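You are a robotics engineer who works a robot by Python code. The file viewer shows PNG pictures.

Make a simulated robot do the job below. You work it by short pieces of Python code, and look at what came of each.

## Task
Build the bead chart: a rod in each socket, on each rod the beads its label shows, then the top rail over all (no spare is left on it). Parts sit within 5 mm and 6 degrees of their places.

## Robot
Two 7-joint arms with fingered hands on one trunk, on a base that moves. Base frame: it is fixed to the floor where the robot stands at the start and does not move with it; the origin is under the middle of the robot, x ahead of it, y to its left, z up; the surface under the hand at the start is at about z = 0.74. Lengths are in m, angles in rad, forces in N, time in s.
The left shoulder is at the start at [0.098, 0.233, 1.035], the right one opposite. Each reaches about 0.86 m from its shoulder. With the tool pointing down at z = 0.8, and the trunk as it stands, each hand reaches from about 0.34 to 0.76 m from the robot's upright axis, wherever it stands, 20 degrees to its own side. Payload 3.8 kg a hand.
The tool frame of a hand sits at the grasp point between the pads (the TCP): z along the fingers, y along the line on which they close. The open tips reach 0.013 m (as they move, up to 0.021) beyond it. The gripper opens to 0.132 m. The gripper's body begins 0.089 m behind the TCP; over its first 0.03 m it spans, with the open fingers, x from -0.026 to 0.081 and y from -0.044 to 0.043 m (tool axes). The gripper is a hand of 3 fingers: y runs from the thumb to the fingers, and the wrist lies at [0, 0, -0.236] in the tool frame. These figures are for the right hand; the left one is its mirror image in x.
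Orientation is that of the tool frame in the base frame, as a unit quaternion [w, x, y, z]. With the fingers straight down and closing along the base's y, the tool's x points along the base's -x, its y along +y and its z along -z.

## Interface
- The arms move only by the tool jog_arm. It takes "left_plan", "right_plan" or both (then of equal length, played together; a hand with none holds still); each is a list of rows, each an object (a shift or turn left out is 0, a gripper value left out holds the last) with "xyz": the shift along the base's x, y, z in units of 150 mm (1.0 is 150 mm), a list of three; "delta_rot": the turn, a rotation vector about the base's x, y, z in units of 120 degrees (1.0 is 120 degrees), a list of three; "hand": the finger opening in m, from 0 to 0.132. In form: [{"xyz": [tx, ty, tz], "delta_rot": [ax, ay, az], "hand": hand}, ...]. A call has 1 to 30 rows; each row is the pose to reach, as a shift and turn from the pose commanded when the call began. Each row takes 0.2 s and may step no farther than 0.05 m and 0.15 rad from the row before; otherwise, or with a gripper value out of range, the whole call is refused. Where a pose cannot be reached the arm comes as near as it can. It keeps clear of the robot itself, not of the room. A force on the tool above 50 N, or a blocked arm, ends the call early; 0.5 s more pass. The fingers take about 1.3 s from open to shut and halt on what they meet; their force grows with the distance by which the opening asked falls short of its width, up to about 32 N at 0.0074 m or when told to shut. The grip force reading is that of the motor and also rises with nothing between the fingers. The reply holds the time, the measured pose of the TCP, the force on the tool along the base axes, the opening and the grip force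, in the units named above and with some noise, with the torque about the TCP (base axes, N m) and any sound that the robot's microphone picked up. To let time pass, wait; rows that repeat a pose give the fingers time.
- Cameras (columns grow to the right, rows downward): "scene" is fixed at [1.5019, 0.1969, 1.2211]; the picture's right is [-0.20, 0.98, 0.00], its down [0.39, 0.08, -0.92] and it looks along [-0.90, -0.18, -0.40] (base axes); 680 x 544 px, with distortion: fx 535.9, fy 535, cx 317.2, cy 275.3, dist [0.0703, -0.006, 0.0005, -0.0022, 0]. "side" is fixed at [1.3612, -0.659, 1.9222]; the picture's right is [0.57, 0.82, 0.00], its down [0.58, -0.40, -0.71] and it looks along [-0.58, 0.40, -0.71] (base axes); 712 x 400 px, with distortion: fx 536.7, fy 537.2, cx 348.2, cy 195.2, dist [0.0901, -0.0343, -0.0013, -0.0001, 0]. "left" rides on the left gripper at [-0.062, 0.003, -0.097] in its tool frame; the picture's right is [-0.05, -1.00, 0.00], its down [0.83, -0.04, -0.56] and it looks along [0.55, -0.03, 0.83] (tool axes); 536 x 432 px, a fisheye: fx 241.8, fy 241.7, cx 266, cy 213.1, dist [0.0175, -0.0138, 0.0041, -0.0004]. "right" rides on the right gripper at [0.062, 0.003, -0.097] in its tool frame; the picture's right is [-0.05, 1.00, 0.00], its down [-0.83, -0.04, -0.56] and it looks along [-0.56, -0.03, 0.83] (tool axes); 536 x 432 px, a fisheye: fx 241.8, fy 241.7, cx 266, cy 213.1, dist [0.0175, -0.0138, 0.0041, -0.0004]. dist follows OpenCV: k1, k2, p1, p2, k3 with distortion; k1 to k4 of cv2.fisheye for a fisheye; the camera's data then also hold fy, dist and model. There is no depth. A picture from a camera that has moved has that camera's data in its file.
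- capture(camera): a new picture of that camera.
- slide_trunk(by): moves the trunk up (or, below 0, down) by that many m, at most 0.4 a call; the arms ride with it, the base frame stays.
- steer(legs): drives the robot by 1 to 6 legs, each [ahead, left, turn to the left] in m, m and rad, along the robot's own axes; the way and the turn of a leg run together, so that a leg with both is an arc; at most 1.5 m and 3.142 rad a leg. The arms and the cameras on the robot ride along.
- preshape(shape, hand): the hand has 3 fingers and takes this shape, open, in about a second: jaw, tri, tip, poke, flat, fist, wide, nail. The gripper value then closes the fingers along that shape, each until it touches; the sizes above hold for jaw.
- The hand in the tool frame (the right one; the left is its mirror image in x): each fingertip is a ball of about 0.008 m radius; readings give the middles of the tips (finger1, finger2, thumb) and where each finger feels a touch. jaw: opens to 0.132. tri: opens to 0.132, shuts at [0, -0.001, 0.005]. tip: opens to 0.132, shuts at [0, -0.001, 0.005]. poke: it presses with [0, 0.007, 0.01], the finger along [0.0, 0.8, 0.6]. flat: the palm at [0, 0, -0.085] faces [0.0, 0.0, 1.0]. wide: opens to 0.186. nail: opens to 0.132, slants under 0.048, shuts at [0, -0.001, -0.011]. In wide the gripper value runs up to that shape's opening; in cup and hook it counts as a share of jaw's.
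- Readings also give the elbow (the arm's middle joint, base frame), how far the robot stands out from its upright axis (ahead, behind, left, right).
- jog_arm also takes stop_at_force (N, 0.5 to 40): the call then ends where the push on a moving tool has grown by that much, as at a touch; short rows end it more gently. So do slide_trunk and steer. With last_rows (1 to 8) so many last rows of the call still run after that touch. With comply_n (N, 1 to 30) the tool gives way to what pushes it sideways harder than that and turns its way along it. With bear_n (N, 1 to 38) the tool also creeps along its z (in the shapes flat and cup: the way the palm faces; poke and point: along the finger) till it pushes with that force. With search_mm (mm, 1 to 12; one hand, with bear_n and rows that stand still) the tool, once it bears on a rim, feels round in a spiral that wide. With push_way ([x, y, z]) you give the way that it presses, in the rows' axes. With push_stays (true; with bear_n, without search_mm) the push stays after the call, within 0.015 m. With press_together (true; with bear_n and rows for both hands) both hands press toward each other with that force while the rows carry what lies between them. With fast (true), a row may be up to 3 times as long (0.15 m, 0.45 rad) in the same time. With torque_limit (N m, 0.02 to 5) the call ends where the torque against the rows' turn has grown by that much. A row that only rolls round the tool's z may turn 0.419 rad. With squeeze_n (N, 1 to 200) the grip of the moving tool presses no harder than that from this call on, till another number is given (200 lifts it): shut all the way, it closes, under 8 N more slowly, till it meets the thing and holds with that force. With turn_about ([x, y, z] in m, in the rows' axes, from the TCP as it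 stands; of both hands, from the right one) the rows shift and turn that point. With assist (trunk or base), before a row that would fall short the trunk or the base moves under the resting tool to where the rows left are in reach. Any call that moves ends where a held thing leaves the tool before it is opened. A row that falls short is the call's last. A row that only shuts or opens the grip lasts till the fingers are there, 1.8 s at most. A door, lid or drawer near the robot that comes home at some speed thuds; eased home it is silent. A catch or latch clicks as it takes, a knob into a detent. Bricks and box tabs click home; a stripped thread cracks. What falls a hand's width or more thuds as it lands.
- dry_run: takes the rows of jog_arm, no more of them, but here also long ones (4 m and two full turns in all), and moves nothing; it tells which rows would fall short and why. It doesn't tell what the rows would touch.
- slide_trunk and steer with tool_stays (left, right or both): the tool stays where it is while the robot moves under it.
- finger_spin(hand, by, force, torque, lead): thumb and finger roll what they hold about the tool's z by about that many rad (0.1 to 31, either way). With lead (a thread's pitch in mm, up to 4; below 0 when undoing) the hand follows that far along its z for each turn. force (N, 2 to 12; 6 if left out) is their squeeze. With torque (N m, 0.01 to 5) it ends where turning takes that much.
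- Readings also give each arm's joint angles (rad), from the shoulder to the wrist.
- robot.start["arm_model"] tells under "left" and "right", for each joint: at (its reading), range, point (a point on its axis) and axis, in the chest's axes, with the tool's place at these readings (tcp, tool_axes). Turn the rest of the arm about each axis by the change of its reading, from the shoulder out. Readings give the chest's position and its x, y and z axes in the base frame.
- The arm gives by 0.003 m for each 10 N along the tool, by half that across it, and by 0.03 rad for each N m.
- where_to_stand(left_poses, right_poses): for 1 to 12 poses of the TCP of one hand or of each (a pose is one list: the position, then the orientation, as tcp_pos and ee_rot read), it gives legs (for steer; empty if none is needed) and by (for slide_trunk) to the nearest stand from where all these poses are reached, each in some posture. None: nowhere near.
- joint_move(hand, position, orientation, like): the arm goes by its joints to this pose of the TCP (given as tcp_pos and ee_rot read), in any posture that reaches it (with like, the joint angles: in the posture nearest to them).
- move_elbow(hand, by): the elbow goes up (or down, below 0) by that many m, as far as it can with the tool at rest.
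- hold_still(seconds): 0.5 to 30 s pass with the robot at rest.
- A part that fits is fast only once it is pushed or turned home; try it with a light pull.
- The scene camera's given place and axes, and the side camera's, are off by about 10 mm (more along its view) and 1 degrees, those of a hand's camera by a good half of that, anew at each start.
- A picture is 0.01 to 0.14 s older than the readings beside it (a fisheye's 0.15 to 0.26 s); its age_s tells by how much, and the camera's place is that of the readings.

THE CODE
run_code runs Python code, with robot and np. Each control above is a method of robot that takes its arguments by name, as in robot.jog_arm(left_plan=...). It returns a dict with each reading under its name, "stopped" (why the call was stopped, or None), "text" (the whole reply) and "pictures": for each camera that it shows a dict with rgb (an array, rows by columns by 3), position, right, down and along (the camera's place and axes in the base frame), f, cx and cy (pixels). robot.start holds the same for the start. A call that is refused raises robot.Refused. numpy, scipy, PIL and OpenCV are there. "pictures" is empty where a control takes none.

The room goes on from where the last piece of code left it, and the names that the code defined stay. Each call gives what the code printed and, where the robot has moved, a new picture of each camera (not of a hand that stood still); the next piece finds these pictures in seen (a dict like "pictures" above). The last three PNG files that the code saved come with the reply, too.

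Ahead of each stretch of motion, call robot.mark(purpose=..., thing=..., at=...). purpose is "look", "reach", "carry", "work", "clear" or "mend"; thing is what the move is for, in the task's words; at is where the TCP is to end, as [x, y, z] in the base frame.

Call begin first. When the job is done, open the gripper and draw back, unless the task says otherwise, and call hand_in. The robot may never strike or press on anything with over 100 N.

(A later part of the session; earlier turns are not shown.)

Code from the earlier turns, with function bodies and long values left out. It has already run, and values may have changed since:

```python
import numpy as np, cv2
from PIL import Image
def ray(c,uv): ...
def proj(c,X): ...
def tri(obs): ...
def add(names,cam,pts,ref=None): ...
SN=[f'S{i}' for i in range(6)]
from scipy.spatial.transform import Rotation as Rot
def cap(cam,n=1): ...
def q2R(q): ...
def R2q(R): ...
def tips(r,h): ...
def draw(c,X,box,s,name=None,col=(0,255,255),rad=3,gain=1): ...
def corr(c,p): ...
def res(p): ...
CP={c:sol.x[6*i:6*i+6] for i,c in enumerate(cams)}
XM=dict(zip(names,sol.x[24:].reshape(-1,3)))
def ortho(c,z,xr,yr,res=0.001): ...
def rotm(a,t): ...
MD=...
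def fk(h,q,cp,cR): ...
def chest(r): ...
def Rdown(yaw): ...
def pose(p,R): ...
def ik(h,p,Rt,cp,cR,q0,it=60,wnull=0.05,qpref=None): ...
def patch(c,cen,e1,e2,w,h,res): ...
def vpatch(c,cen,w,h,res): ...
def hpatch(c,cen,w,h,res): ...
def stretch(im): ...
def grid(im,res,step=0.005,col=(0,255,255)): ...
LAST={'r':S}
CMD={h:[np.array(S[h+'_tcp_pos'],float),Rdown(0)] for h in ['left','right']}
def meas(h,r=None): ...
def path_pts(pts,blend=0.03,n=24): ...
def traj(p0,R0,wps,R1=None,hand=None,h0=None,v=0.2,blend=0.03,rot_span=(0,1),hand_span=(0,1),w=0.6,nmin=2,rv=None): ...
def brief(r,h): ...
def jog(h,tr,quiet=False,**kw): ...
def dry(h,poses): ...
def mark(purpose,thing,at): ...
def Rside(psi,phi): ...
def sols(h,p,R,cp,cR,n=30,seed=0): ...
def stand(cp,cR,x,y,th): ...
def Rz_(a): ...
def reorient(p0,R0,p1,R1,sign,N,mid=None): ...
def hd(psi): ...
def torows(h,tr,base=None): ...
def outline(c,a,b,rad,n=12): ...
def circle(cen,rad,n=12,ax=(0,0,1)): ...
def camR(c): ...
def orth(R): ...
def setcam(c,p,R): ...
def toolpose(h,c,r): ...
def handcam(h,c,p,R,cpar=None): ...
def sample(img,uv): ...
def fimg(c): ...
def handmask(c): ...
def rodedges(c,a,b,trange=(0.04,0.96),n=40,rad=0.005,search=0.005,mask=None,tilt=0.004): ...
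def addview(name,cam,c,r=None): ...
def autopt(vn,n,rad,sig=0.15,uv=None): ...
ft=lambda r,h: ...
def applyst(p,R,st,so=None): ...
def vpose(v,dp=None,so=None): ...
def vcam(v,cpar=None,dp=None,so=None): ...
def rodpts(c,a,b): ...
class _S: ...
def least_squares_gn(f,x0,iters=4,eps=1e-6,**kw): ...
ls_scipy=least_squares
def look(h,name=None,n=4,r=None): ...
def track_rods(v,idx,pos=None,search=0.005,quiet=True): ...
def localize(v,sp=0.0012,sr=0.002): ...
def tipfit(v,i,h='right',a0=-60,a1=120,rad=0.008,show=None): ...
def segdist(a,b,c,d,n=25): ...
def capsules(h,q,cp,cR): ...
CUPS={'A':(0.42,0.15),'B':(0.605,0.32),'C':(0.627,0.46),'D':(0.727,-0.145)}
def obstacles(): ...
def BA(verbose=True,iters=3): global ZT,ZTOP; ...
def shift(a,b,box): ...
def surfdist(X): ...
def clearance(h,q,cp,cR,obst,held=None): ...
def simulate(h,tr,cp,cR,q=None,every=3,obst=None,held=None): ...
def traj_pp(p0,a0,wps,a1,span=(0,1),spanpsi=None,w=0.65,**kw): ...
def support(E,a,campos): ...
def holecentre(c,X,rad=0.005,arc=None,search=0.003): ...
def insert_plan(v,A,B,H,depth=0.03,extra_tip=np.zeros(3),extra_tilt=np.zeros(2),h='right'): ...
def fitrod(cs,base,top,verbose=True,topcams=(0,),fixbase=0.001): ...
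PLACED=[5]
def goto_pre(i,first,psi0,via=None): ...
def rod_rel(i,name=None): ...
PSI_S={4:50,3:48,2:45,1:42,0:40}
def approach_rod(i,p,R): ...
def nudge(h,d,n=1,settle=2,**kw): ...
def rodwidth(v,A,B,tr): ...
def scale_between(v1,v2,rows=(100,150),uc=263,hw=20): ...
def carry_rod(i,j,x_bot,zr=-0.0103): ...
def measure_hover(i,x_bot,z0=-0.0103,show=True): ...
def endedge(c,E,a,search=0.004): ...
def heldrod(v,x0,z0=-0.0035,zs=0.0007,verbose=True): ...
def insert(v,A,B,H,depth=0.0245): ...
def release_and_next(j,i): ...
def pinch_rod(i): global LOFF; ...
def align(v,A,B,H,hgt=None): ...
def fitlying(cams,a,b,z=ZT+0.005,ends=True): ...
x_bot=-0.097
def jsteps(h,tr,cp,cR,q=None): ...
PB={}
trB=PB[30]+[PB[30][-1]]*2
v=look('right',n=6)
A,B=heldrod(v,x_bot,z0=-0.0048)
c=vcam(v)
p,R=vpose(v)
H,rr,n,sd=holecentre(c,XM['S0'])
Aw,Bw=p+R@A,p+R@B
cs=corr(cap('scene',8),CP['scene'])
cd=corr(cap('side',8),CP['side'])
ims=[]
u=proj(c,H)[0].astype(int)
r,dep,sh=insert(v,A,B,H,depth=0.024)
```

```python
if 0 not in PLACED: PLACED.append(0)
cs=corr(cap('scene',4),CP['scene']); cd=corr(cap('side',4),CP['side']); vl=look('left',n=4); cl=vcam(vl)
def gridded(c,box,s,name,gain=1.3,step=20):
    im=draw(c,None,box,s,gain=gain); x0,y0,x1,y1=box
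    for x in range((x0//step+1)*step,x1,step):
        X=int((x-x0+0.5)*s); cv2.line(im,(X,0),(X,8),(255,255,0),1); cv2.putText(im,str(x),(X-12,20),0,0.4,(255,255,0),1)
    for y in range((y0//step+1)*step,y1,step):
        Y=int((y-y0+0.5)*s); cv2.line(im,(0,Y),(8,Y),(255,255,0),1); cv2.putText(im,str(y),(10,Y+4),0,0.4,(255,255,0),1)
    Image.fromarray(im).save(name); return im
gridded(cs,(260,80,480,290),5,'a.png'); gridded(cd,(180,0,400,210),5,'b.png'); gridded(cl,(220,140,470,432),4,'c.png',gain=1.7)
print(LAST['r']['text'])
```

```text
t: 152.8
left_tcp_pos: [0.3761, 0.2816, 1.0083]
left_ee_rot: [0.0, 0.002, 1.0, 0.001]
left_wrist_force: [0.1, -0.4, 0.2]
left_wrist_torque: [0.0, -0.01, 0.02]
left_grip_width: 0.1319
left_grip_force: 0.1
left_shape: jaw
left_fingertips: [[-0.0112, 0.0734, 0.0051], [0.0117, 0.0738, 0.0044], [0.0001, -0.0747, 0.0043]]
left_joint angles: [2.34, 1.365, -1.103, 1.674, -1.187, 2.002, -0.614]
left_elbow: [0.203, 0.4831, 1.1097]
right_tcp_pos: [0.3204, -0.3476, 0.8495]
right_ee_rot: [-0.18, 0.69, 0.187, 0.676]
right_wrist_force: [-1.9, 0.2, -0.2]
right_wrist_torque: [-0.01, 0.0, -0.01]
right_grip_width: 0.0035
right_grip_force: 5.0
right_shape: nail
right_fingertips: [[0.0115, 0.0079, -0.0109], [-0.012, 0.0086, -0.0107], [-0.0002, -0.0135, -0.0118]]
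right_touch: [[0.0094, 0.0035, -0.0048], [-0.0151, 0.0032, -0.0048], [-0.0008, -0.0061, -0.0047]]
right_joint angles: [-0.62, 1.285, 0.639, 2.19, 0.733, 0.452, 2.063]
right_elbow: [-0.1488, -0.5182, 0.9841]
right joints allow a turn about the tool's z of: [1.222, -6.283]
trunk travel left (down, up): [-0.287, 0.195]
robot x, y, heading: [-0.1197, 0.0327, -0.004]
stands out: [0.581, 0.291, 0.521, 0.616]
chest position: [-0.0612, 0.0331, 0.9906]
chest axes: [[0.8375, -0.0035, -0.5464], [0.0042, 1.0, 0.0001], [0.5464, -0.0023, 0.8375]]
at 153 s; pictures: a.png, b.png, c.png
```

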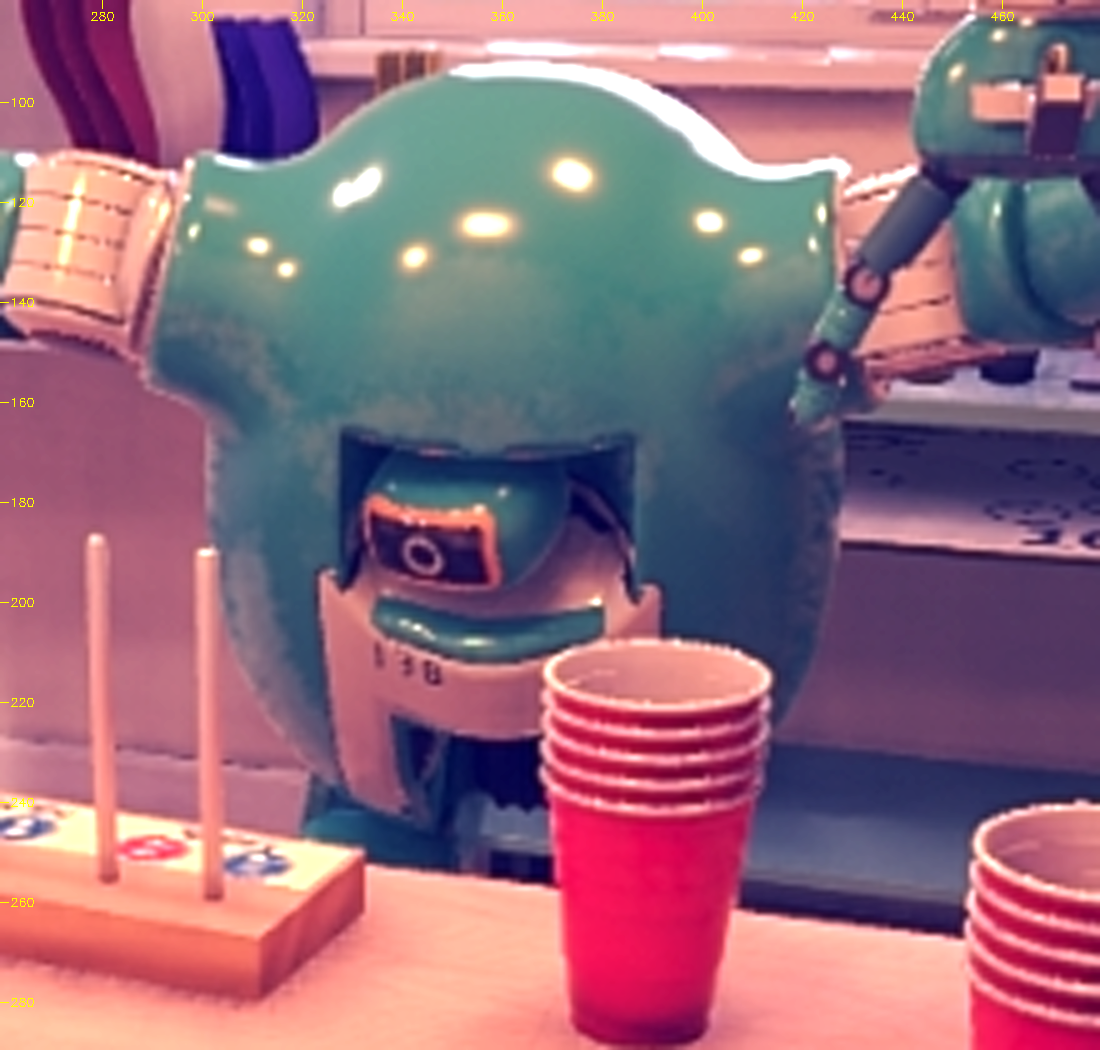

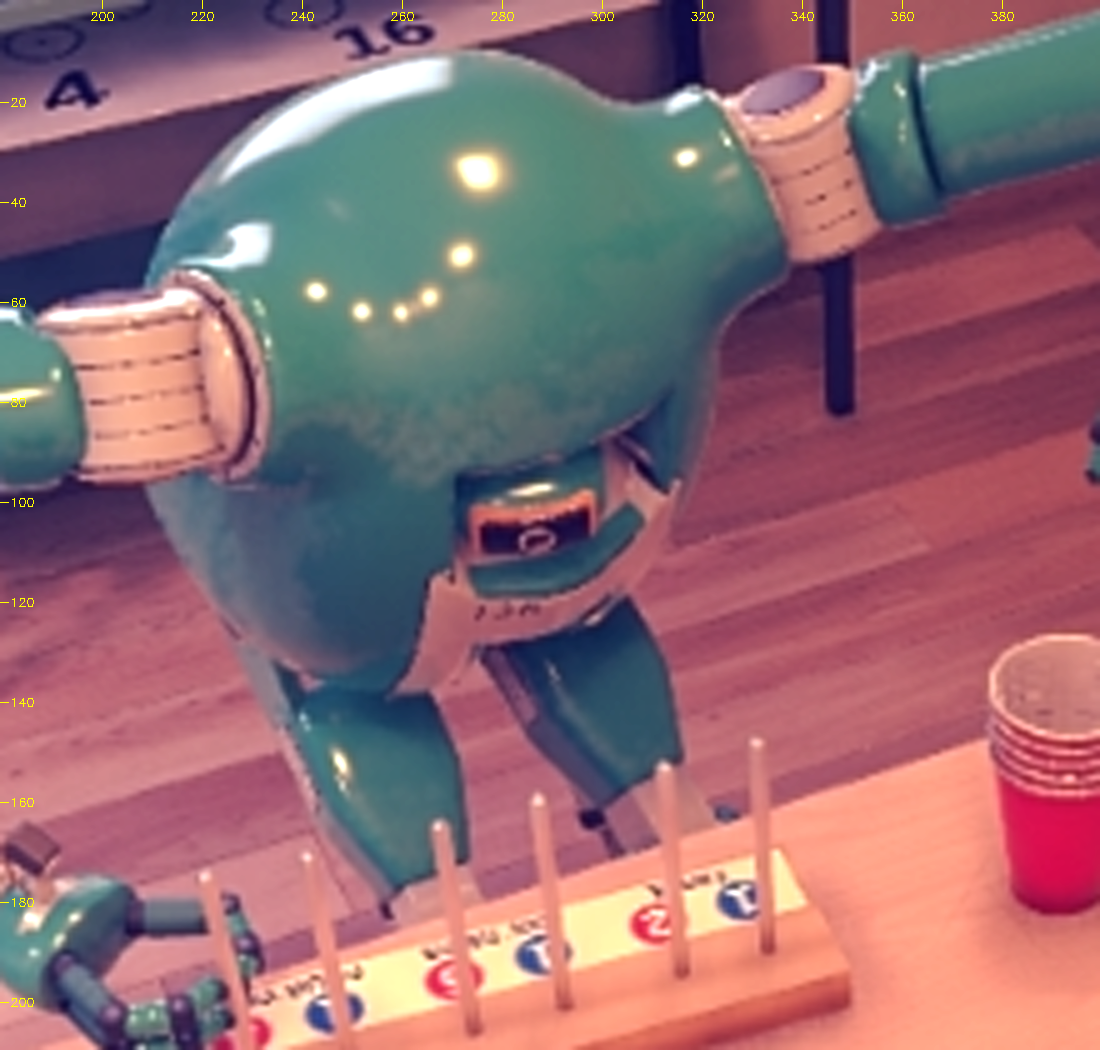

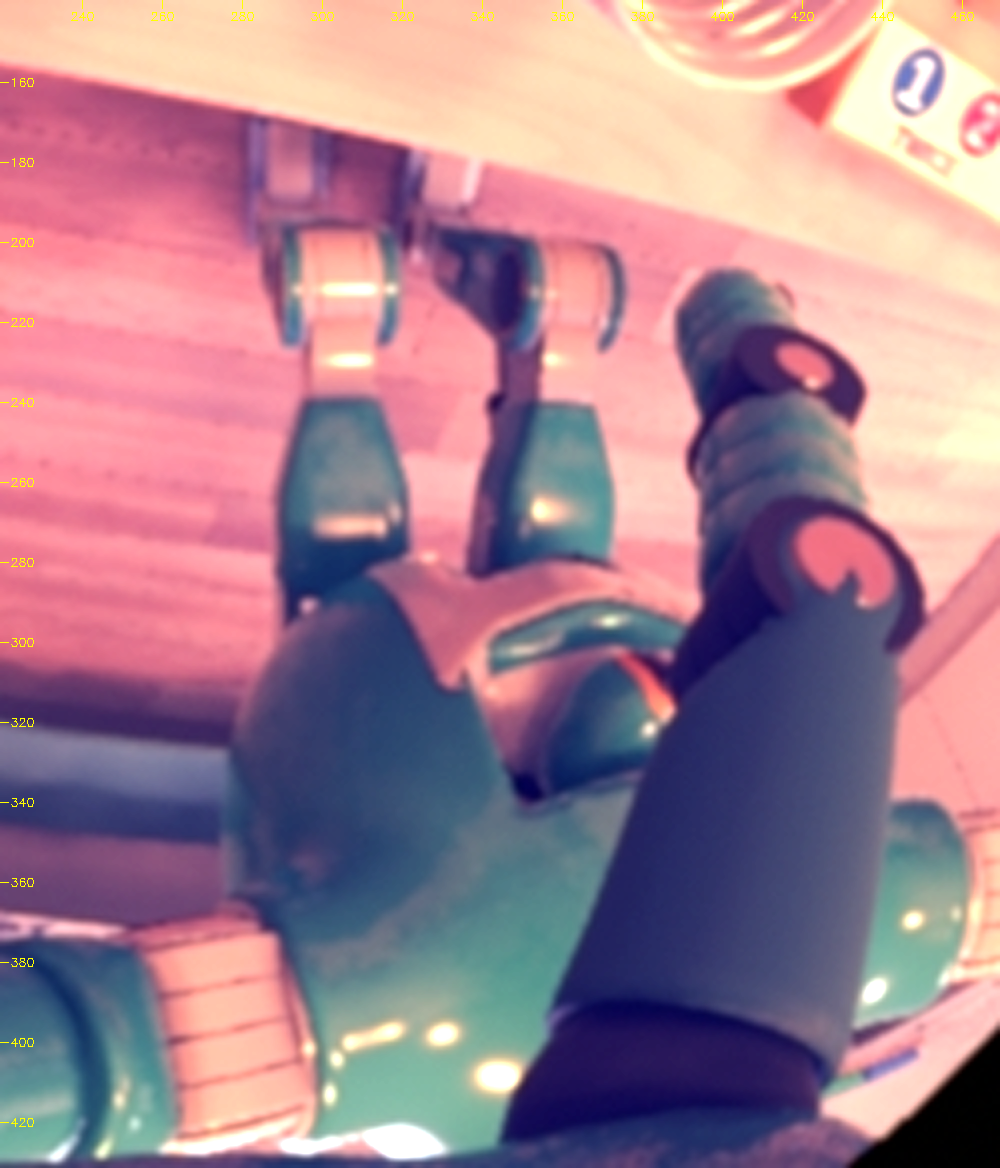

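```python
ax0=np.array([-0.1197,0.0327,0])
for nm,obs in dict(plateL=[(cs,(391,197)),(cd,(315.5,96)),(cl,(333,311))],plateR=[(cs,(324.5,193.5)),(cd,(265.5,115))],visor=[(cs,(357,210)),(cd,(292,114)),(cl,(372,290))],
    lens=[(cs,(344,190.5)),(cd,(287,107.5))],plate_botR=[(cs,(340,243)),(cd,(262,138))],thighL=[(cd,(307,156)),(cl,(304,239))],thighR=[(cd,(265,174)),(cl,(361,240))]).items():
    X,res=tri(obs); print(nm,np.round(X-ax0,3),res)
# ellipsoid fit to silhouettes, symmetric about the sagittal plane
sil=[(cs,[(301,170),(302,190),(307,210),(315,226),(428,175),(427,190),(422,210),(416,222),(340,98),(360,92),(385,96)]),
     (cd,[(209,52),(218,35),(240,18),(270,10),(290,14),(211,102),(222,119),(235,132),(322,75),(318,92),(250,138)]),
     (cl,[(276,345),(278,320),(287,300),(305,288),(277,360)])]
def ell_res(x):
    c0=ax0+np.array([x[0],0,x[1]]); Rr=Rot.from_rotvec([0,x[2],0]).as_matrix(); M=np.diag(1/x[3:6])@Rr.T; out=[]
    for cam,uv in sil:
        D=ray(cam,uv)@M.T; o=M@(cam['position']-c0); D/=np.linalg.norm(D,axis=1,keepdims=True)
        out+=list((np.linalg.norm(np.cross(D,o),axis=1)-1)*0.18)
    return np.array(out)
s=ls_scipy(ell_res,[0,0.88,0.55,0.17,0.19,0.25]); ELL=s.x; print(np.round(s.x,3),np.round(s.fun*1000))
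c0=np.array([ELL[0],0,ELL[1]]); Rr=Rot.from_rotvec([0,ELL[2],0]).as_matrix()
U=np.random.default_rng(0).normal(size=(20000,3)); U/=np.linalg.norm(U,axis=1,keepdims=True); BODY=c0+(U*ELL[3:6])@Rr.T
for z0,z1 in ((0.6,0.68),(0.68,0.75),(0.75,0.8),(0.8,0.9),(0.9,1.0)):
    P_=BODY[(BODY[:,2]>z0)&(BODY[:,2]<z1)]
    if len(P_): print(z0,z1,[round((P_[:,:2]@[np.cos(a),np.sin(a)]).max(),3) for a in np.radians([0,20,40,60,90])])
# knees from the left camera alone, on the leg's plane y=+0.08
d=ray(cl,(305,197))[0]
for yy in (0.07,0.09): t=(ax0[1]+yy-cl['position'][1])/d[1]; print('knee front',np.round(cl['position']+t*d-ax0,3))
```

```text
plateL [0.143 0.096 0.83 ] [array([-0.7,  0.2]), array([ 0.2, -0.7]), array([-0.4, -0.6])]
plateR [ 0.135 -0.095  0.828] [array([-0.5,  0.5]), array([ 0.2, -0.6])]
visor [ 0.149 -0.002  0.791] [array([-1.7, -0.5]), array([1.2, 1.6]), array([-1.6,  2.4])]
lens [ 0.171 -0.032  0.851] [array([-0.,  0.]), array([ 0., -0.])]
plate_botR [ 0.005 -0.067  0.63 ] [array([-0.5,  0.6]), array([ 0.2, -0.6])]
thighL [0.036 0.1   0.471] [array([0.4, 0.5]), array([0.1, 0.7])]
thighR [ 0.055 -0.1    0.494] [array([0.5, 0.7]), array([0.1, 1. ])]
[-0.049  0.829  0.543  0.195  0.2    0.292] [-3. -2.  0.  1. -0.  0.  1.  1. -0.  0.  1.  3.  2. -4. -2.  2. -2. -5. -1.  2. -2. -0. -1.  5.  8. -4. -2.]
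0.6 0.68 [np.float64(0.082), np.float64(0.088), np.float64(0.101), np.float64(0.121), np.float64(0.165)]
0.68 0.75 [np.float64(0.129), np.float64(0.132), np.float64(0.142), np.float64(0.158), np.float64(0.191)]
0.75 0.8 [np.float64(0.151), np.float64(0.155), np.float64(0.161), np.float64(0.173), np.float64(0.199)]
0.8 0.9 [np.float64(0.175), np.float64(0.176), np.float64(0.178), np.float64(0.182), np.float64(0.2)]
0.9 1.0 [np.float64(0.176), np.float64(0.176), np.float64(0.177), np.float64(0.182), np.float64(0.193)]
knee front [0.071 0.07  0.235]
knee front [0.125 0.09  0.33 ]
at 153 s; pictures: none, as the robot has not moved
```

```python
def chest_at(x,y,th,dz=0.0):
    bow=np.radians(30.95-55*dz); cp0=np.array([0.0515-0.17*dz,0,1.0255+0.9*dz])
    return stand(cp0,rotm([0,1,0],bow),x,y,th)
def edge_dist(x,y): return 0.2487-(0.987*x-0.16*y)
def trunk_ext(th,dz):
    P_=BODY+[0,0,(dz+0.04)*0.9]; P_=P_[(P_[:,2]>0.68)&(P_[:,2]<0.745)]; a=np.radians(-9.2)-th
    return (P_[:,:2]@[np.cos(a),np.sin(a)]).max()
qL0=np.array(LAST['r']['left_joint angles']); mL=MD['left']
def chain(q,p0,y0,p1,y1,cp,cR,n=8,via=None):
    worst=0; mg=9; wj=None
    Pp=path_pts([p0]+(via or [])+[p1],0.05); s=np.r_[0,np.cumsum(np.linalg.norm(np.diff(Pp,axis=0),axis=1))]
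    for f in np.linspace(0,1,n+1)[1:]:
        p=np.array([np.interp(f*s[-1],s,Pp[:,j]) for j in range(3)])
        q,e_,er,pts=ik('left',p,Rdown(np.radians(y0+(y1-y0)*f)),cp,cR,q); worst=max(worst,e_)
        m_=np.minimum(q-mL['lo'],mL['hi']-q)
        if m_.min()<mg: mg=m_.min(); wj=m_.argmin()+1
    return q,worst,mg,wj,pts
def evalstand(x,y,thd,dz,verbose=False):
    th=np.radians(thd); cp,cR=chest_at(x,y,th,dz); q=qL0.copy(); p,R,_,_=fk('left',q,cp,cR); yw=thd; out=[]
    seq=[('B00',0),('B25',0),('B04',5),('B15',2),('B20',4)]
    ob=obstacles()
    for b,j in seq:
        g=np.r_[XM[b][:2],0.765]; t=np.r_[XM[SN[j]][:2],0.965]
        q,e1,m1,j1,pts=chain(q,p,yw,g,-55,cp,cR,via=[np.array([0.62,0.0,0.97]),g+[0,0,0.06]],n=14); c1=clearance('left',q,cp,cR,ob); el1=pts[3]; q1=q
        q,e2,m2,j2,pts=chain(q,g,-55,t,-104,cp,cR,via=[g+[0,0,0.06],np.array([0.62,0.0,0.97])],n=14); c2=clearance('left',q,cp,cR,ob)
        q2,e3,m3,j3,pts=chain(q,t,-104,t-[0,0,0.105],-104,cp,cR,n=3); c3=clearance('left',q2,cp,cR,ob); p=t; yw=-104
        cl=min([c[k] for c in (c1,c2,c3) for k in ('upper','fore')])
        out.append((max(e1,e2,e3),min(m1,m2,m3),cl))
        if verbose: print(b,j,'pick',np.round(q1,2),np.round(el1,2),'thread',np.round(q2,2),np.round(pts[3],2),round(out[-1][0],3),(round(m1,2),j1),(round(m2,2),j2),(round(m3,2),j3),cl)
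    return round(max(o[0] for o in out),4),round(min(o[1] for o in out),2),min(o[2] for o in out)
for thd in (-35,-45,-55,-65):
    for dz in (0.0,0.04):
        for y in (0.05,0.11,0.17):
            d=trunk_ext(np.radians(thd),dz)+0.04; x=(0.2487-d+0.16*y)/0.987
            print(thd,dz,round(x,3),y,evalstand(x,y,thd,dz))
```

```text
-35 0.0 0.107 0.05 (np.float64(0.0002), np.float64(0.0), (0.061, 'cupC'))
-35 0.0 0.116 0.11 (np.float64(0.0002), np.float64(0.0), (0.053, 'cupB'))
-35 0.0 0.126 0.17 (np.float64(0.1649), np.float64(0.0), (0.044, 'cupC'))
-35 0.04 0.133 0.05 (np.float64(0.0005), np.float64(0.0), (0.056, 'cupA'))
-35 0.04 0.143 0.11 (np.float64(0.0002), np.float64(0.02), (0.061, 'cupC'))
-35 0.04 0.153 0.17 (np.float64(0.0549), np.float64(0.02), (0.061, 'cupC'))
-45 0.0 0.1 0.05 (np.float64(0.0205), np.float64(0.0), (0.04, 'cupA'))
-45 0.0 0.11 0.11 (np.float64(0.0002), np.float64(0.0), (0.061, 'cupC'))
-45 0.0 0.12 0.17 (np.float64(0.2388), np.float64(0.0), (0.03, 'set5'))
-45 0.04 0.126 0.05 (np.float64(0.1525), np.float64(0.0), (0.015, 'cupC'))
-45 0.04 0.135 0.11 (np.float64(0.0002), np.float64(0.0), (0.061, 'cupC'))
-45 0.04 0.145 0.17 (np.float64(0.0112), np.float64(0.02), (0.061, 'cupC'))
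-55 0.0 0.092 0.05 (np.float64(0.0546), np.float64(0.0), (0.018, 'cupC'))
-55 0.0 0.102 0.11 (np.float64(0.0471), np.float64(0.0), (0.039, 'cupA'))
-55 0.0 0.112 0.17 (np.float64(0.0378), np.float64(0.0), (0.059, 'set5'))
-55 0.04 0.117 0.05 (np.float64(0.0801), np.float64(0.0), (0.02, 'cupC'))
-55 0.04 0.127 0.11 (np.float64(0.0458), np.float64(0.0), (0.061, 'cupC'))
-55 0.04 0.136 0.17 (np.float64(0.0287), np.float64(0.0), (0.061, 'cupC'))
-65 0.0 0.083 0.05 (np.float64(0.0795), np.float64(0.0), (0.025, 'cupC'))
-65 0.0 0.093 0.11 (np.float64(0.0848), np.float64(0.0), (0.01, 'cupB'))
-65 0.0 0.103 0.17 (np.float64(0.0884), np.float64(0.0), (0.038, 'cupA'))
-65 0.04 0.106 0.05 (np.float64(0.093), np.float64(0.0), (0.027, 'cupC'))
-65 0.04 0.116 0.11 (np.float64(0.0805), np.float64(0.0), (0.017, 'cupC'))
-65 0.04 0.126 0.17 (np.float64(0.0666), np.float64(0.0), (0.061, 'cupC'))
at 153 s; pictures: none, as the robot has not moved
```

```python
print(evalstand(0.143,0.11,-35,0.04,True))
print(evalstand(0.116,0.11,-35,0.0,True))
print(evalstand(0.145,0.11,-25,0.04,True))
cp_,cR_=chest_at(0.143,0.11,np.radians(-35),0.04)
for nm,p,yw in (('B25',np.r_[XM['B25'][:2],0.765],-55),('B00',np.r_[XM['B00'][:2],0.765],-55),('S0',np.r_[XM['S0'][:2],0.965],-104),('S5',np.r_[XM['S5'][:2],0.965],-104),('S5',np.r_[XM['S5'][:2],0.86],-104)):
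    S_=sols('left',p,Rdown(np.radians(yw)),cp_,cR_,n=25); print(nm,len(S_))
    for mg,q,pts in S_[:3]: print('   ',round(mg,2),np.round(q,2),np.round(pts[3],2))
```

```text
B00 0 pick [ 1.61  1.68 -1.37  2.22 -1.62  1.22 -0.97] [0.63 0.42 1.1 ] thread [ 2.32 -0.17 -1.33  0.75 -1.45  1.56 -1.37] [ 0.42 -0.07  1.1 ] 0.0 (np.float64(0.02), np.int64(6)) (np.float64(0.22), np.int64(2)) (np.float64(0.23), np.int64(2)) (0.085, 'cupB')
B25 0 pick [ 1.46  1.96 -1.57  1.46 -1.13  1.04 -2.19] [0.57 0.48 1.14] thread [ 2.3  -0.18 -1.29  0.75 -1.49  1.58 -1.37] [ 0.42 -0.07  1.09] 0.0 (np.float64(0.26), np.int64(6)) (np.float64(0.22), np.int64(2)) (np.float64(0.22), np.int64(2)) (0.088, 'set5')
B04 5 pick [ 1.38  2.22 -1.56  2.05 -1.33  0.87 -1.82] [0.5  0.51 1.19] thread [ 1.98  0.69 -1.17  2.32 -1.5   1.65 -0.7 ] [0.64 0.11 1.07] 0.0 (np.float64(0.22), np.int64(6)) (np.float64(0.16), np.int64(6)) (np.float64(0.19), np.int64(4)) (0.061, 'cupC')
B15 2 pick [ 1.23  2.12 -1.46  1.71 -1.11  0.9  -2.14] [0.53 0.49 1.18] thread [ 2.06  0.22 -1.17  1.6  -1.62  1.71 -0.97] [ 0.55 -0.01  1.06] 0.0 (np.float64(0.15), np.int64(6)) (np.float64(0.06), np.int64(6)) (np.float64(0.2), np.int64(6)) (0.081, 'cupC')
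B20 4 pick [ 1.3   1.44 -0.86  1.74 -1.64  1.46 -1.3 ] [0.64 0.39 1.03] thread [ 1.93  0.51 -1.11  2.13 -1.57  1.77 -0.76] [0.62 0.07 1.04] 0.0 (np.float64(0.07), np.int64(6)) (np.float64(0.06), np.int64(6)) (np.float64(0.17), np.int64(6)) (0.069, 'cupB')
(np.float64(0.0002), np.float64(0.02), (0.061, 'cupC'))
B00 0 pick [ 1.7   1.73 -1.31  2.16 -1.52  1.3  -1.07] [0.6  0.42 1.08] thread [ 2.39 -0.1  -1.3   0.78 -1.43  1.62 -1.39] [ 0.41 -0.07  1.08] 0.0 (np.float64(0.03), np.int64(6)) (np.float64(0.18), np.int64(6)) (np.float64(0.28), np.int64(6)) (0.072, 'set5')
B25 0 pick [ 1.53  1.96 -1.5   1.35 -1.13  1.17 -2.23] [0.55 0.47 1.1 ] thread [ 2.37 -0.1  -1.25  0.78 -1.48  1.64 -1.39] [ 0.41 -0.07  1.07] 0.0 (np.float64(0.16), np.int64(6)) (np.float64(0.13), np.int64(6)) (np.float64(0.26), np.int64(6)) (0.067, 'set5')
B04 5 pick [ 1.49  2.25 -1.51  1.98 -1.26  1.   -1.9 ] [0.48 0.51 1.15] thread [ 2.04  0.77 -1.07  2.3  -1.39  1.72 -0.77] [0.63 0.12 1.05] 0.0 (np.float64(0.12), np.int64(6)) (np.float64(0.06), np.int64(6)) (np.float64(0.21), np.int64(4)) (0.061, 'cupC')
B15 2 pick [ 1.31  2.14 -1.4   1.62 -1.07  1.03 -2.19] [0.51 0.49 1.14] thread [ 2.15  0.29 -1.13  1.6  -1.55  1.75 -1.  ] [ 0.54 -0.    1.04] 0.0 (np.float64(0.05), np.int64(6)) (np.float64(0.0), np.int64(6)) (np.float64(0.16), np.int64(6)) (0.073, 'cupA')
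B20 4 pick [ 1.42  1.48 -0.87  1.66 -1.58  1.52 -1.37] [0.63 0.38 1.02] thread [ 2.02  0.59 -1.05  2.12 -1.47  1.79 -0.8 ] [0.61 0.08 1.03] 0.0 (np.float64(0.01), np.int64(6)) (np.float64(0.0), np.int64(6)) (np.float64(0.14), np.int64(6)) (0.053, 'cupB')
(np.float64(0.0002), np.float64(0.0), (0.053, 'cupB'))
B00 0 pick [ 1.69  1.39 -1.33  2.08 -1.64  1.34 -1.  ] [0.62 0.43 1.07] thread [ 2.52 -0.4  -1.57  0.48 -1.08  1.46 -1.58] [ 0.36 -0.04  1.11] 0.071 (np.float64(0.02), np.int64(6)) (np.float64(0.0), np.int64(2)) (np.float64(0.0), np.int64(2)) (0.073, 'cupB')
B25 0 pick [ 1.66 -0.4  -2.57  0.03 -1.31  2.01 -1.23] [0.4  0.02 0.89] thread [ 2.52 -0.4  -1.57  0.48 -1.08  1.46 -1.58] [ 0.36 -0.04  1.11] 0.525 (np.float64(0.0), np.int64(2)) (np.float64(0.0), np.int64(2)) (np.float64(0.0), np.int64(2)) (-0.038, 'table')
B04 5 pick [ 2.35  1.98 -2.28  1.97 -1.51  1.09 -1.72] [0.5  0.55 1.14] thread [ 2.69  0.56 -1.82  2.18 -1.18  0.94 -1.01] [0.55 0.14 1.26] 0.0 (np.float64(0.27), np.int64(1)) (np.float64(0.17), np.int64(1)) (np.float64(0.2), np.int64(1)) (0.061, 'cupC')
B15 2 pick [ 2.3   1.86 -2.3   1.63 -1.3   1.05 -2.02] [0.52 0.53 1.14] thread [ 2.64  0.09 -1.73  1.42 -0.98  1.14 -1.26] [0.47 0.02 1.21] 0.0 (np.float64(0.21), np.int64(1)) (np.float64(0.21), np.int64(1)) (np.float64(0.24), np.int64(1)) (0.077, 'cupC')
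B20 4 pick [ 2.25  1.17 -2.11  1.58 -1.22  1.01 -1.41] [0.63 0.34 1.15] thread [ 2.69  0.42 -1.8   1.99 -1.1   0.97 -1.08] [0.53 0.1  1.25] 0.0 (np.float64(0.22), np.int64(1)) (np.float64(0.17), np.int64(1)) (np.float64(0.21), np.int64(1)) (0.095, 'set4')
(np.float64(0.5254), np.float64(0.0), (-0.038, 'table'))
B25 20
    0.76 [-0.13  1.73  0.26  1.39 -1.35  1.24 -2.11] [0.55 0.51 1.09]
    0.76 [-0.12  1.73  0.26  1.39 -1.35  1.25 -2.11] [0.55 0.51 1.09]
    0.75 [-0.12  1.72  0.26  1.39 -1.36  1.25 -2.1 ] [0.55 0.51 1.09]
B00 20
    0.33 [ 0.83  1.39 -0.35  2.18  1.38 -1.64  2.12] [0.61 0.44 0.99]
    0.32 [ 1.03  1.56 -0.66  2.2  -1.68  1.44 -0.99] [0.62 0.43 1.04]
    0.31 [ 1.27  1.64 -0.97  2.21 -1.64  1.33 -0.98] [0.62 0.43 1.08]
S0 11
    0.24 [ 2.65 -0.16 -1.6   0.58 -0.94  1.6  -1.51] [ 0.38 -0.06  1.18]
    0.24 [ 2.68 -0.16 -1.69  0.58  2.31 -1.57  1.61] [ 0.38 -0.06  1.18]
    0.24 [ 2.71 -0.16 -1.78  0.58 -0.73  1.55 -1.56] [ 0.37 -0.06  1.19]
S5 9
    0.28 [ 2.28  0.78 -1.11  2.23 -1.16  1.63 -0.78] [0.63 0.13 1.17]
    0.25 [ 2.16  0.72 -0.98  2.23 -1.2   1.76 -0.72] [0.64 0.11 1.14]
    0.2 [ 2.77  0.87 -1.64  2.24 -0.95  1.21 -1.02] [0.58 0.17 1.29]
S5 7
    0.19 [ 2.    0.69 -1.19  2.32 -1.49  1.63 -0.7 ] [0.64 0.11 1.08]
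    0.19 [ 2.05  0.71 -1.24  2.32 -1.48  1.58 -0.71] [0.64 0.11 1.09]
    0.19 [ 2.72  0.71 -1.91  2.32 -1.22  0.9  -0.87] [0.57 0.11 1.27]
at 153 s; pictures: none, as the robot has not moved
```

```python
print(evalstand(0.131,0.10,-37,0.04))
p0,R0=CMD['right']; rest=np.array([0.165,-0.43,0.88])
cp,cR=chest(LAST['r'])
tr=traj(p0,R0,[p0-0.045*hd(30),rest],Rside(30,0),v=0.18,blend=0.03); tr=[(p,R,0.022) for p,R,_ in tr]
simulate('right',tr,cp,cR,every=2); print(jsteps('right',tr,cp,cR))
print(robot.dry_run(right_plan=torows('right',tr))['text'])
mark('clear','rod',rest)
jog('right',[(p0,R0,0.022)],quiet=True)
r=jog('right',tr)
cs=corr(cap('scene',6),CP['scene']); cd=corr(cap('side',6),CP['side'])
for c_ in (cs,cd): c_['usemask']=False
for j in range(6): fitrod([cs,cd],XM[SN[j]],XM[SN[j]]+[0,0,0.165],topcams=(0,),fixbase=0.0005)
```

```text
(np.float64(0.0002), np.float64(0.02), (0.061, 'cupC'))
1 [-0.77  1.23  0.7   2.19  0.67  0.57  2.11] 0.0 0.0 elbow [-0.18 -0.51  1.  ] [('knuckles', (0.039, 'set0')), ('brk', (0.049, 'table'))]
3 [-0.99  1.12  0.8   2.16  0.57  0.79  2.2 ] 0.0 0.0 elbow [-0.22 -0.48  1.04] [('brk', (0.074, 'table')), ('knuckles', (0.076, 'table'))]
5 [-1.12  1.02  0.83  2.11  0.5   0.99  2.27] 0.0 0.0 elbow [-0.24 -0.46  1.07] [('knuckles', (0.11, 'table')), ('brk', (0.112, 'table'))]
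6 [-1.14  1.01  0.83  2.09  0.49  1.02  2.28] 0.0 0.0 elbow [-0.25 -0.46  1.07] [('knuckles', (0.113, 'table')), ('brk', (0.119, 'table'))]
[0.04 0.11 0.12 0.11 0.11 0.09 0.03]
every row is in reach
right fingertips at the last pose, as now bent (base frame): [[0.16, -0.444, 0.892], [0.16, -0.444, 0.868], [0.149, -0.426, 0.88]]
t=156.0 right p=[ 0.1658 -0.4332  0.8801] err_mm=[ 0.8 -3.2  0.1] rot_err=[-0.005  0.002  0.001] F=[0.2, 0.1, -0.4] T=[0.01, -0.05, 0.01] w=0.0218 gf=0.0 stop=None
    right joints allow a turn about the tool's z of: [0.698, -6.283]
rod mouth [ 0.3148 -0.349   0.7746] top [ 0.3153 -0.3493  0.9394] lean mm [ 0.5 -0.3] depth 0.0252 cost 1.1 [47, 28]
rod mouth [ 0.3285 -0.2958  0.7746] top [ 0.3287 -0.2957  0.938 ] lean mm [0.3 0.1] depth 0.0266 cost 1.0 [40, 30]
rod mouth [ 0.3464 -0.2254  0.7745] top [ 0.3456 -0.2256  0.939 ] lean mm [-0.8 -0.3] depth 0.0255 cost 1.1 [47, 33]
rod mouth [ 0.3599 -0.1718  0.7745] top [ 0.3663 -0.1759  0.9394] lean mm [ 6.4 -4.1] depth 0.025 cost 3.1 [16, 34]
rod mouth [ 0.3781 -0.1016  0.7746] top [ 0.3776 -0.1023  0.9387] lean mm [-0.6 -0.7] depth 0.0259 cost 1.0 [29, 28]
rod mouth [ 0.3915 -0.0483  0.7746] top [ 0.39   -0.0487  0.9377] lean mm [-1.5 -0.4] depth 0.0268 cost 1.9 [24, 32]
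at 156 s; pictures: scene, right, side
```

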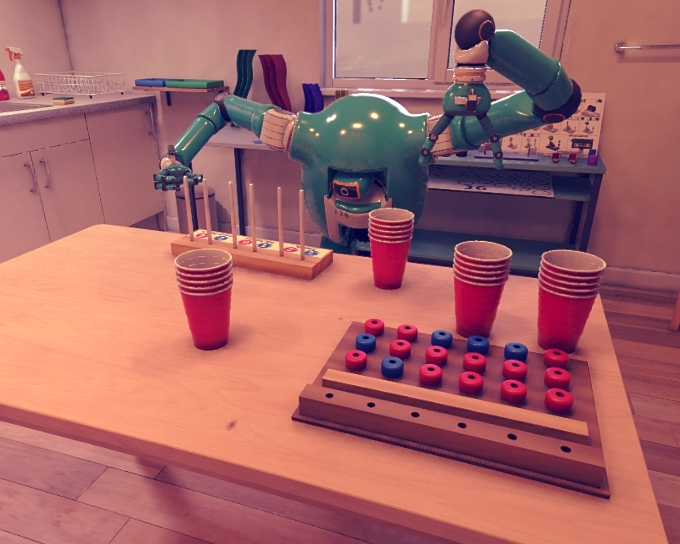

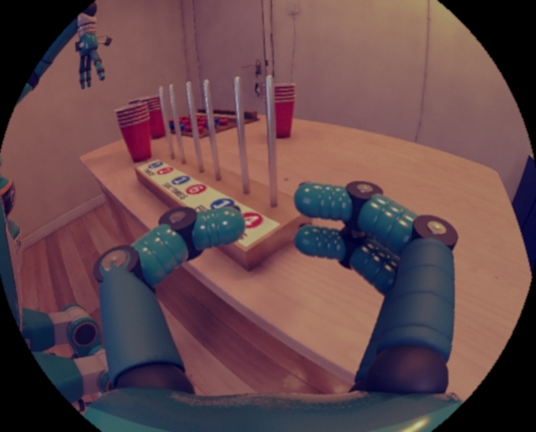

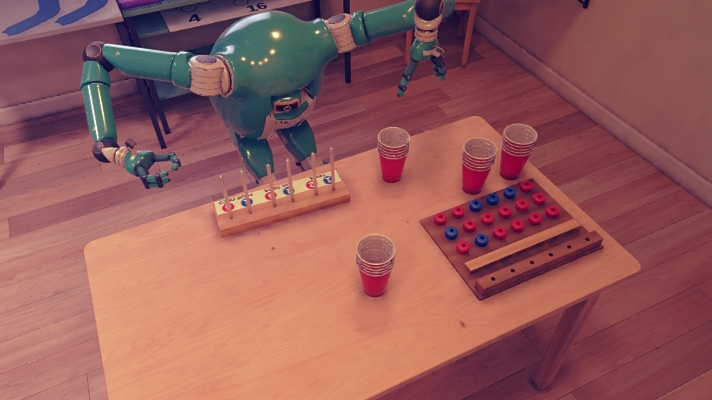

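```python
vr=look('right',n=5); cr=vcam(vr)
RT={}
for j in range(6): RT[j]=fitrod([cr,cd],XM[SN[j]],XM[SN[j]]+[0,0,0.165],topcams=(0,),fixbase=0.0007)
X=np.vstack([rodpts(cr,XM[SN[j]],XM[SN[j]]+[0,0,0.165]) for j in range(6)])
draw(cr,X,(145,60,295,220),6,'a.png',rad=2,gain=1.4,col=(0,0,255));
```

```text
rod mouth [ 0.3154 -0.3496  0.7746] top [ 0.3179 -0.3498  0.9404] lean mm [ 2.5 -0.2] depth 0.0241 cost 6.3 [32, 32]
rod mouth [ 0.3291 -0.2963  0.7746] top [ 0.331  -0.2964  0.9404] lean mm [ 1.9 -0.1] depth 0.0241 cost 4.6 [28, 29]
rod mouth [ 0.3473 -0.2259  0.7745] top [ 0.348  -0.2266  0.9402] lean mm [ 0.7 -0.6] depth 0.0243 cost 4.6 [30, 29]
rod mouth [ 0.361  -0.1726  0.7745] top [ 0.3616 -0.1735  0.9407] lean mm [ 0.6 -0.9] depth 0.0238 cost 4.3 [39, 34]
rod mouth [ 0.3788 -0.1021  0.7746] top [ 0.3789 -0.103   0.9402] lean mm [ 0.  -0.9] depth 0.0243 cost 3.1 [21, 28]
rod mouth [ 0.3927 -0.0494  0.7746] top [ 0.3919 -0.0496  0.9405] lean mm [-0.8 -0.3] depth 0.024 cost 5.7 [20, 33]
at 156 s; pictures: a.png
```

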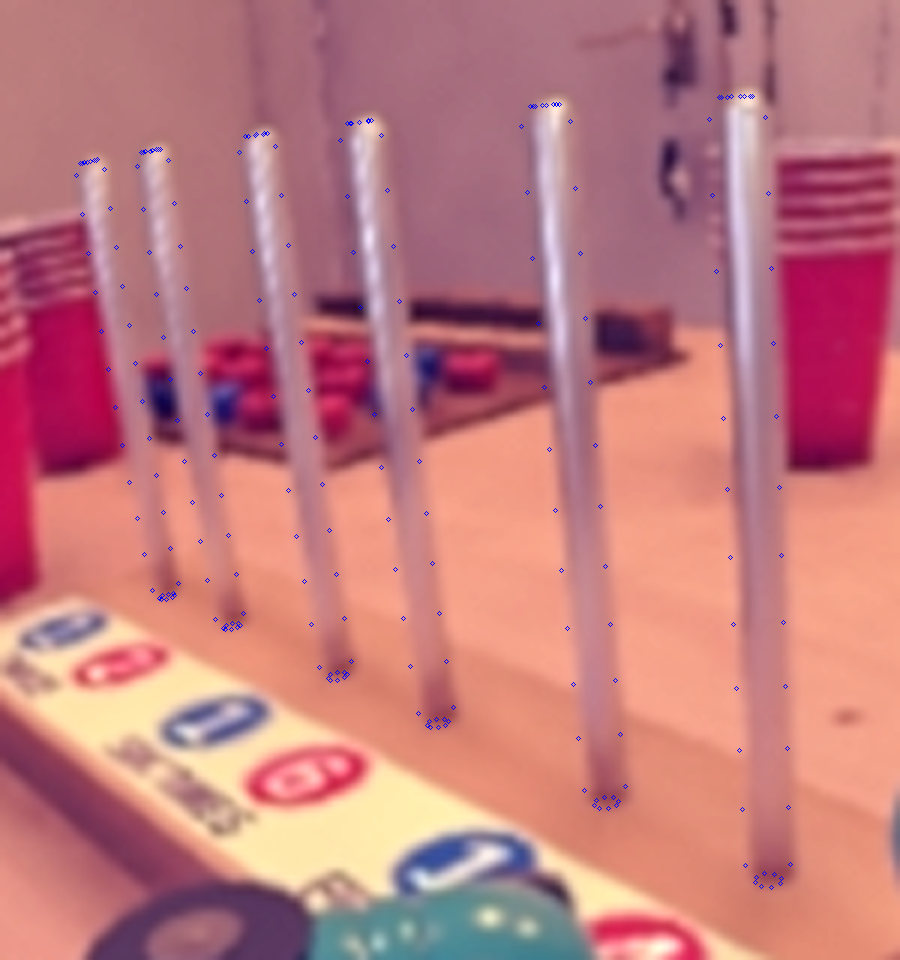

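```python
mark('reach','bead',np.r_[XM['B00'][:2],0.765])
r=robot.slide_trunk(by=0.08); LAST['r']=r
print({k:r[k] for k in ('left_tcp_pos','right_tcp_pos','chest position','chest axes','robot x, y, heading','stands out','trunk travel left (down, up)','stopped')})
x0,y0,h0=r['robot x, y, heading']; goal=np.array([0.129,0.10]); th=np.radians(-37)-h0
D=rotm([0,0,1],-h0)[:2,:2]@(goal-[x0,y0]); leg=rotm([0,0,1],-th/2)[:2,:2]@D/np.sinc(th/2/np.pi); print(leg,th)
r=robot.steer(legs=[[float(leg[0]),float(leg[1]),float(th)]]); LAST['r']=r; print(r['text'])
```

```text
{'left_tcp_pos': [0.3765, 0.2813, 1.0872], 'right_tcp_pos': [0.1661, -0.4318, 0.9594], 'chest position': [-0.0749, 0.0357, 1.066], 'chest axes': [[0.8863, -0.0037, -0.4631], [0.0042, 1.0, 0.0], [0.4631, -0.0019, 0.8863]], 'robot x, y, heading': [-0.1196, 0.0327, -0.004], 'stands out': [0.581, 0.28, 0.513, 0.647], 'trunk travel left (down, up)': [-0.367, 0.115], 'stopped': None}
[0.2178 0.1456] -0.6417718232379019
t: 160.0
left_tcp_pos: [0.6734, 0.0057, 1.0876]
left_ee_rot: [-0.001, 0.316, 0.949, 0.0]
left_wrist_force: [-0.5, 0.6, -1.4]
left_wrist_torque: [0.01, 0.02, 0.03]
left_grip_width: 0.1319
left_grip_force: 0.1
left_shape: jaw
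left_fingertips: [[-0.0112, 0.0734, 0.0051], [0.0117, 0.0738, 0.0044], [0.0001, -0.0747, 0.0043]]
left_joint angles: [2.238, 1.312, -1.093, 1.604, -1.208, 2.009, -0.654]
left_elbow: [0.6461, 0.2696, 1.1903]
right_tcp_pos: [0.0808, -0.4395, 0.96]
right_ee_rot: [0.041, 0.707, -0.04, 0.705]
right_wrist_force: [0.9, 0.6, 0.3]
right_wrist_torque: [0.01, 0.02, 0.0]
right_grip_width: 0.0218
right_grip_force: 0.0
right_shape: nail
right_fingertips: [[0.0125, 0.0177, -0.01], [-0.012, 0.0189, -0.0109], [0.0002, -0.0198, -0.0118]]
right_joint angles: [-1.122, 1.005, 0.843, 2.084, 0.405, 0.949, 2.395]
right_elbow: [-0.2808, -0.1979, 1.1289]
trunk travel left (down, up): [-0.367, 0.115]
robot x, y, heading: [0.1286, 0.1015, -0.648]
stands out: [0.581, 0.28, 0.514, 0.647]
chest position: [0.1658, 0.0773, 1.0651]
chest axes: [[0.7087, -0.532, -0.4633], [0.6003, 0.7998, -0.0002], [0.3706, -0.278, 0.8862]]
at 160 s; pictures: scene, right, left, side
```

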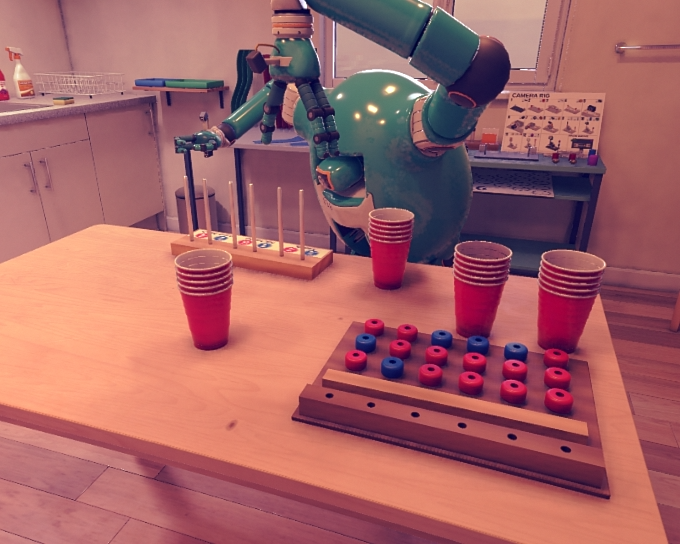

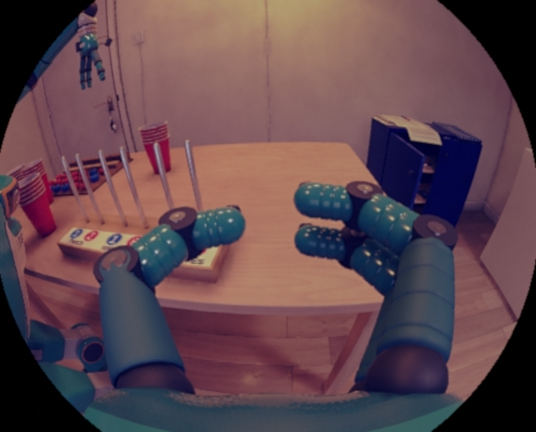

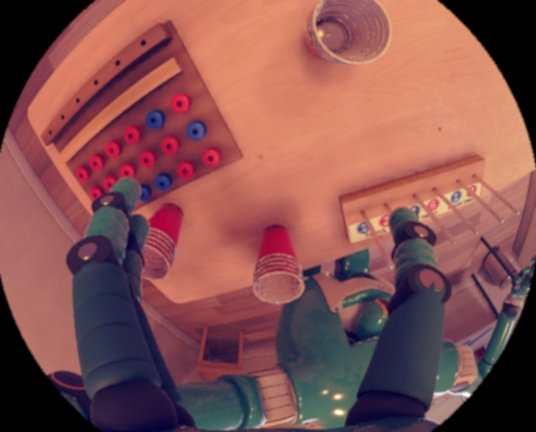

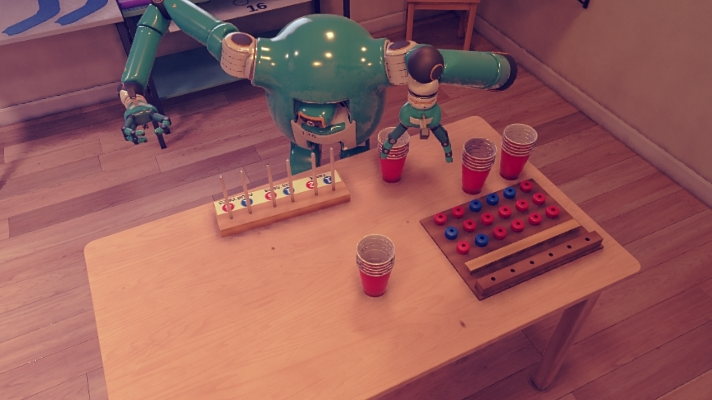

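```python
vl=look('left',n=6); cl=vcam(vl); vr=look('right',n=6); cr=vcam(vr)
CMD['left']=[vl['p'].copy(),vl['R'].copy()]; CMD['right']=[vr['p'].copy(),vr['R'].copy()]
cs=corr(cap('scene',6),CP['scene']); cd=corr(cap('side',6),CP['side'])
Xb=np.vstack([circle(XM[f'B{a}{b}'],0.0055,8) for a in range(3) for b in range(6)]+[XM[k][None] for k in XM if k[0] in 'LK'])
Xc=np.vstack([circle(np.r_[xy,0.90],0.047,24) for xy in CUPS.values()])
Xr=np.vstack([rodpts(cl,XM[SN[j]],XM[SN[j]]+[0,0,0.165]) for j in range(6)])
draw(cl,np.r_[Xb,Xc],(30,10,250,290),4,'a.png',rad=2,gain=1.3)
draw(cl,np.r_[Xr,Xc],(240,0,536,310),4,'b.png',rad=2,gain=1.3)
draw(cs,np.r_[Xb,Xc],(340,190,620,460),4,'c.png',rad=2,gain=1.1);
```

```text
at 160 s; pictures: a.png, b.png, c.png
```

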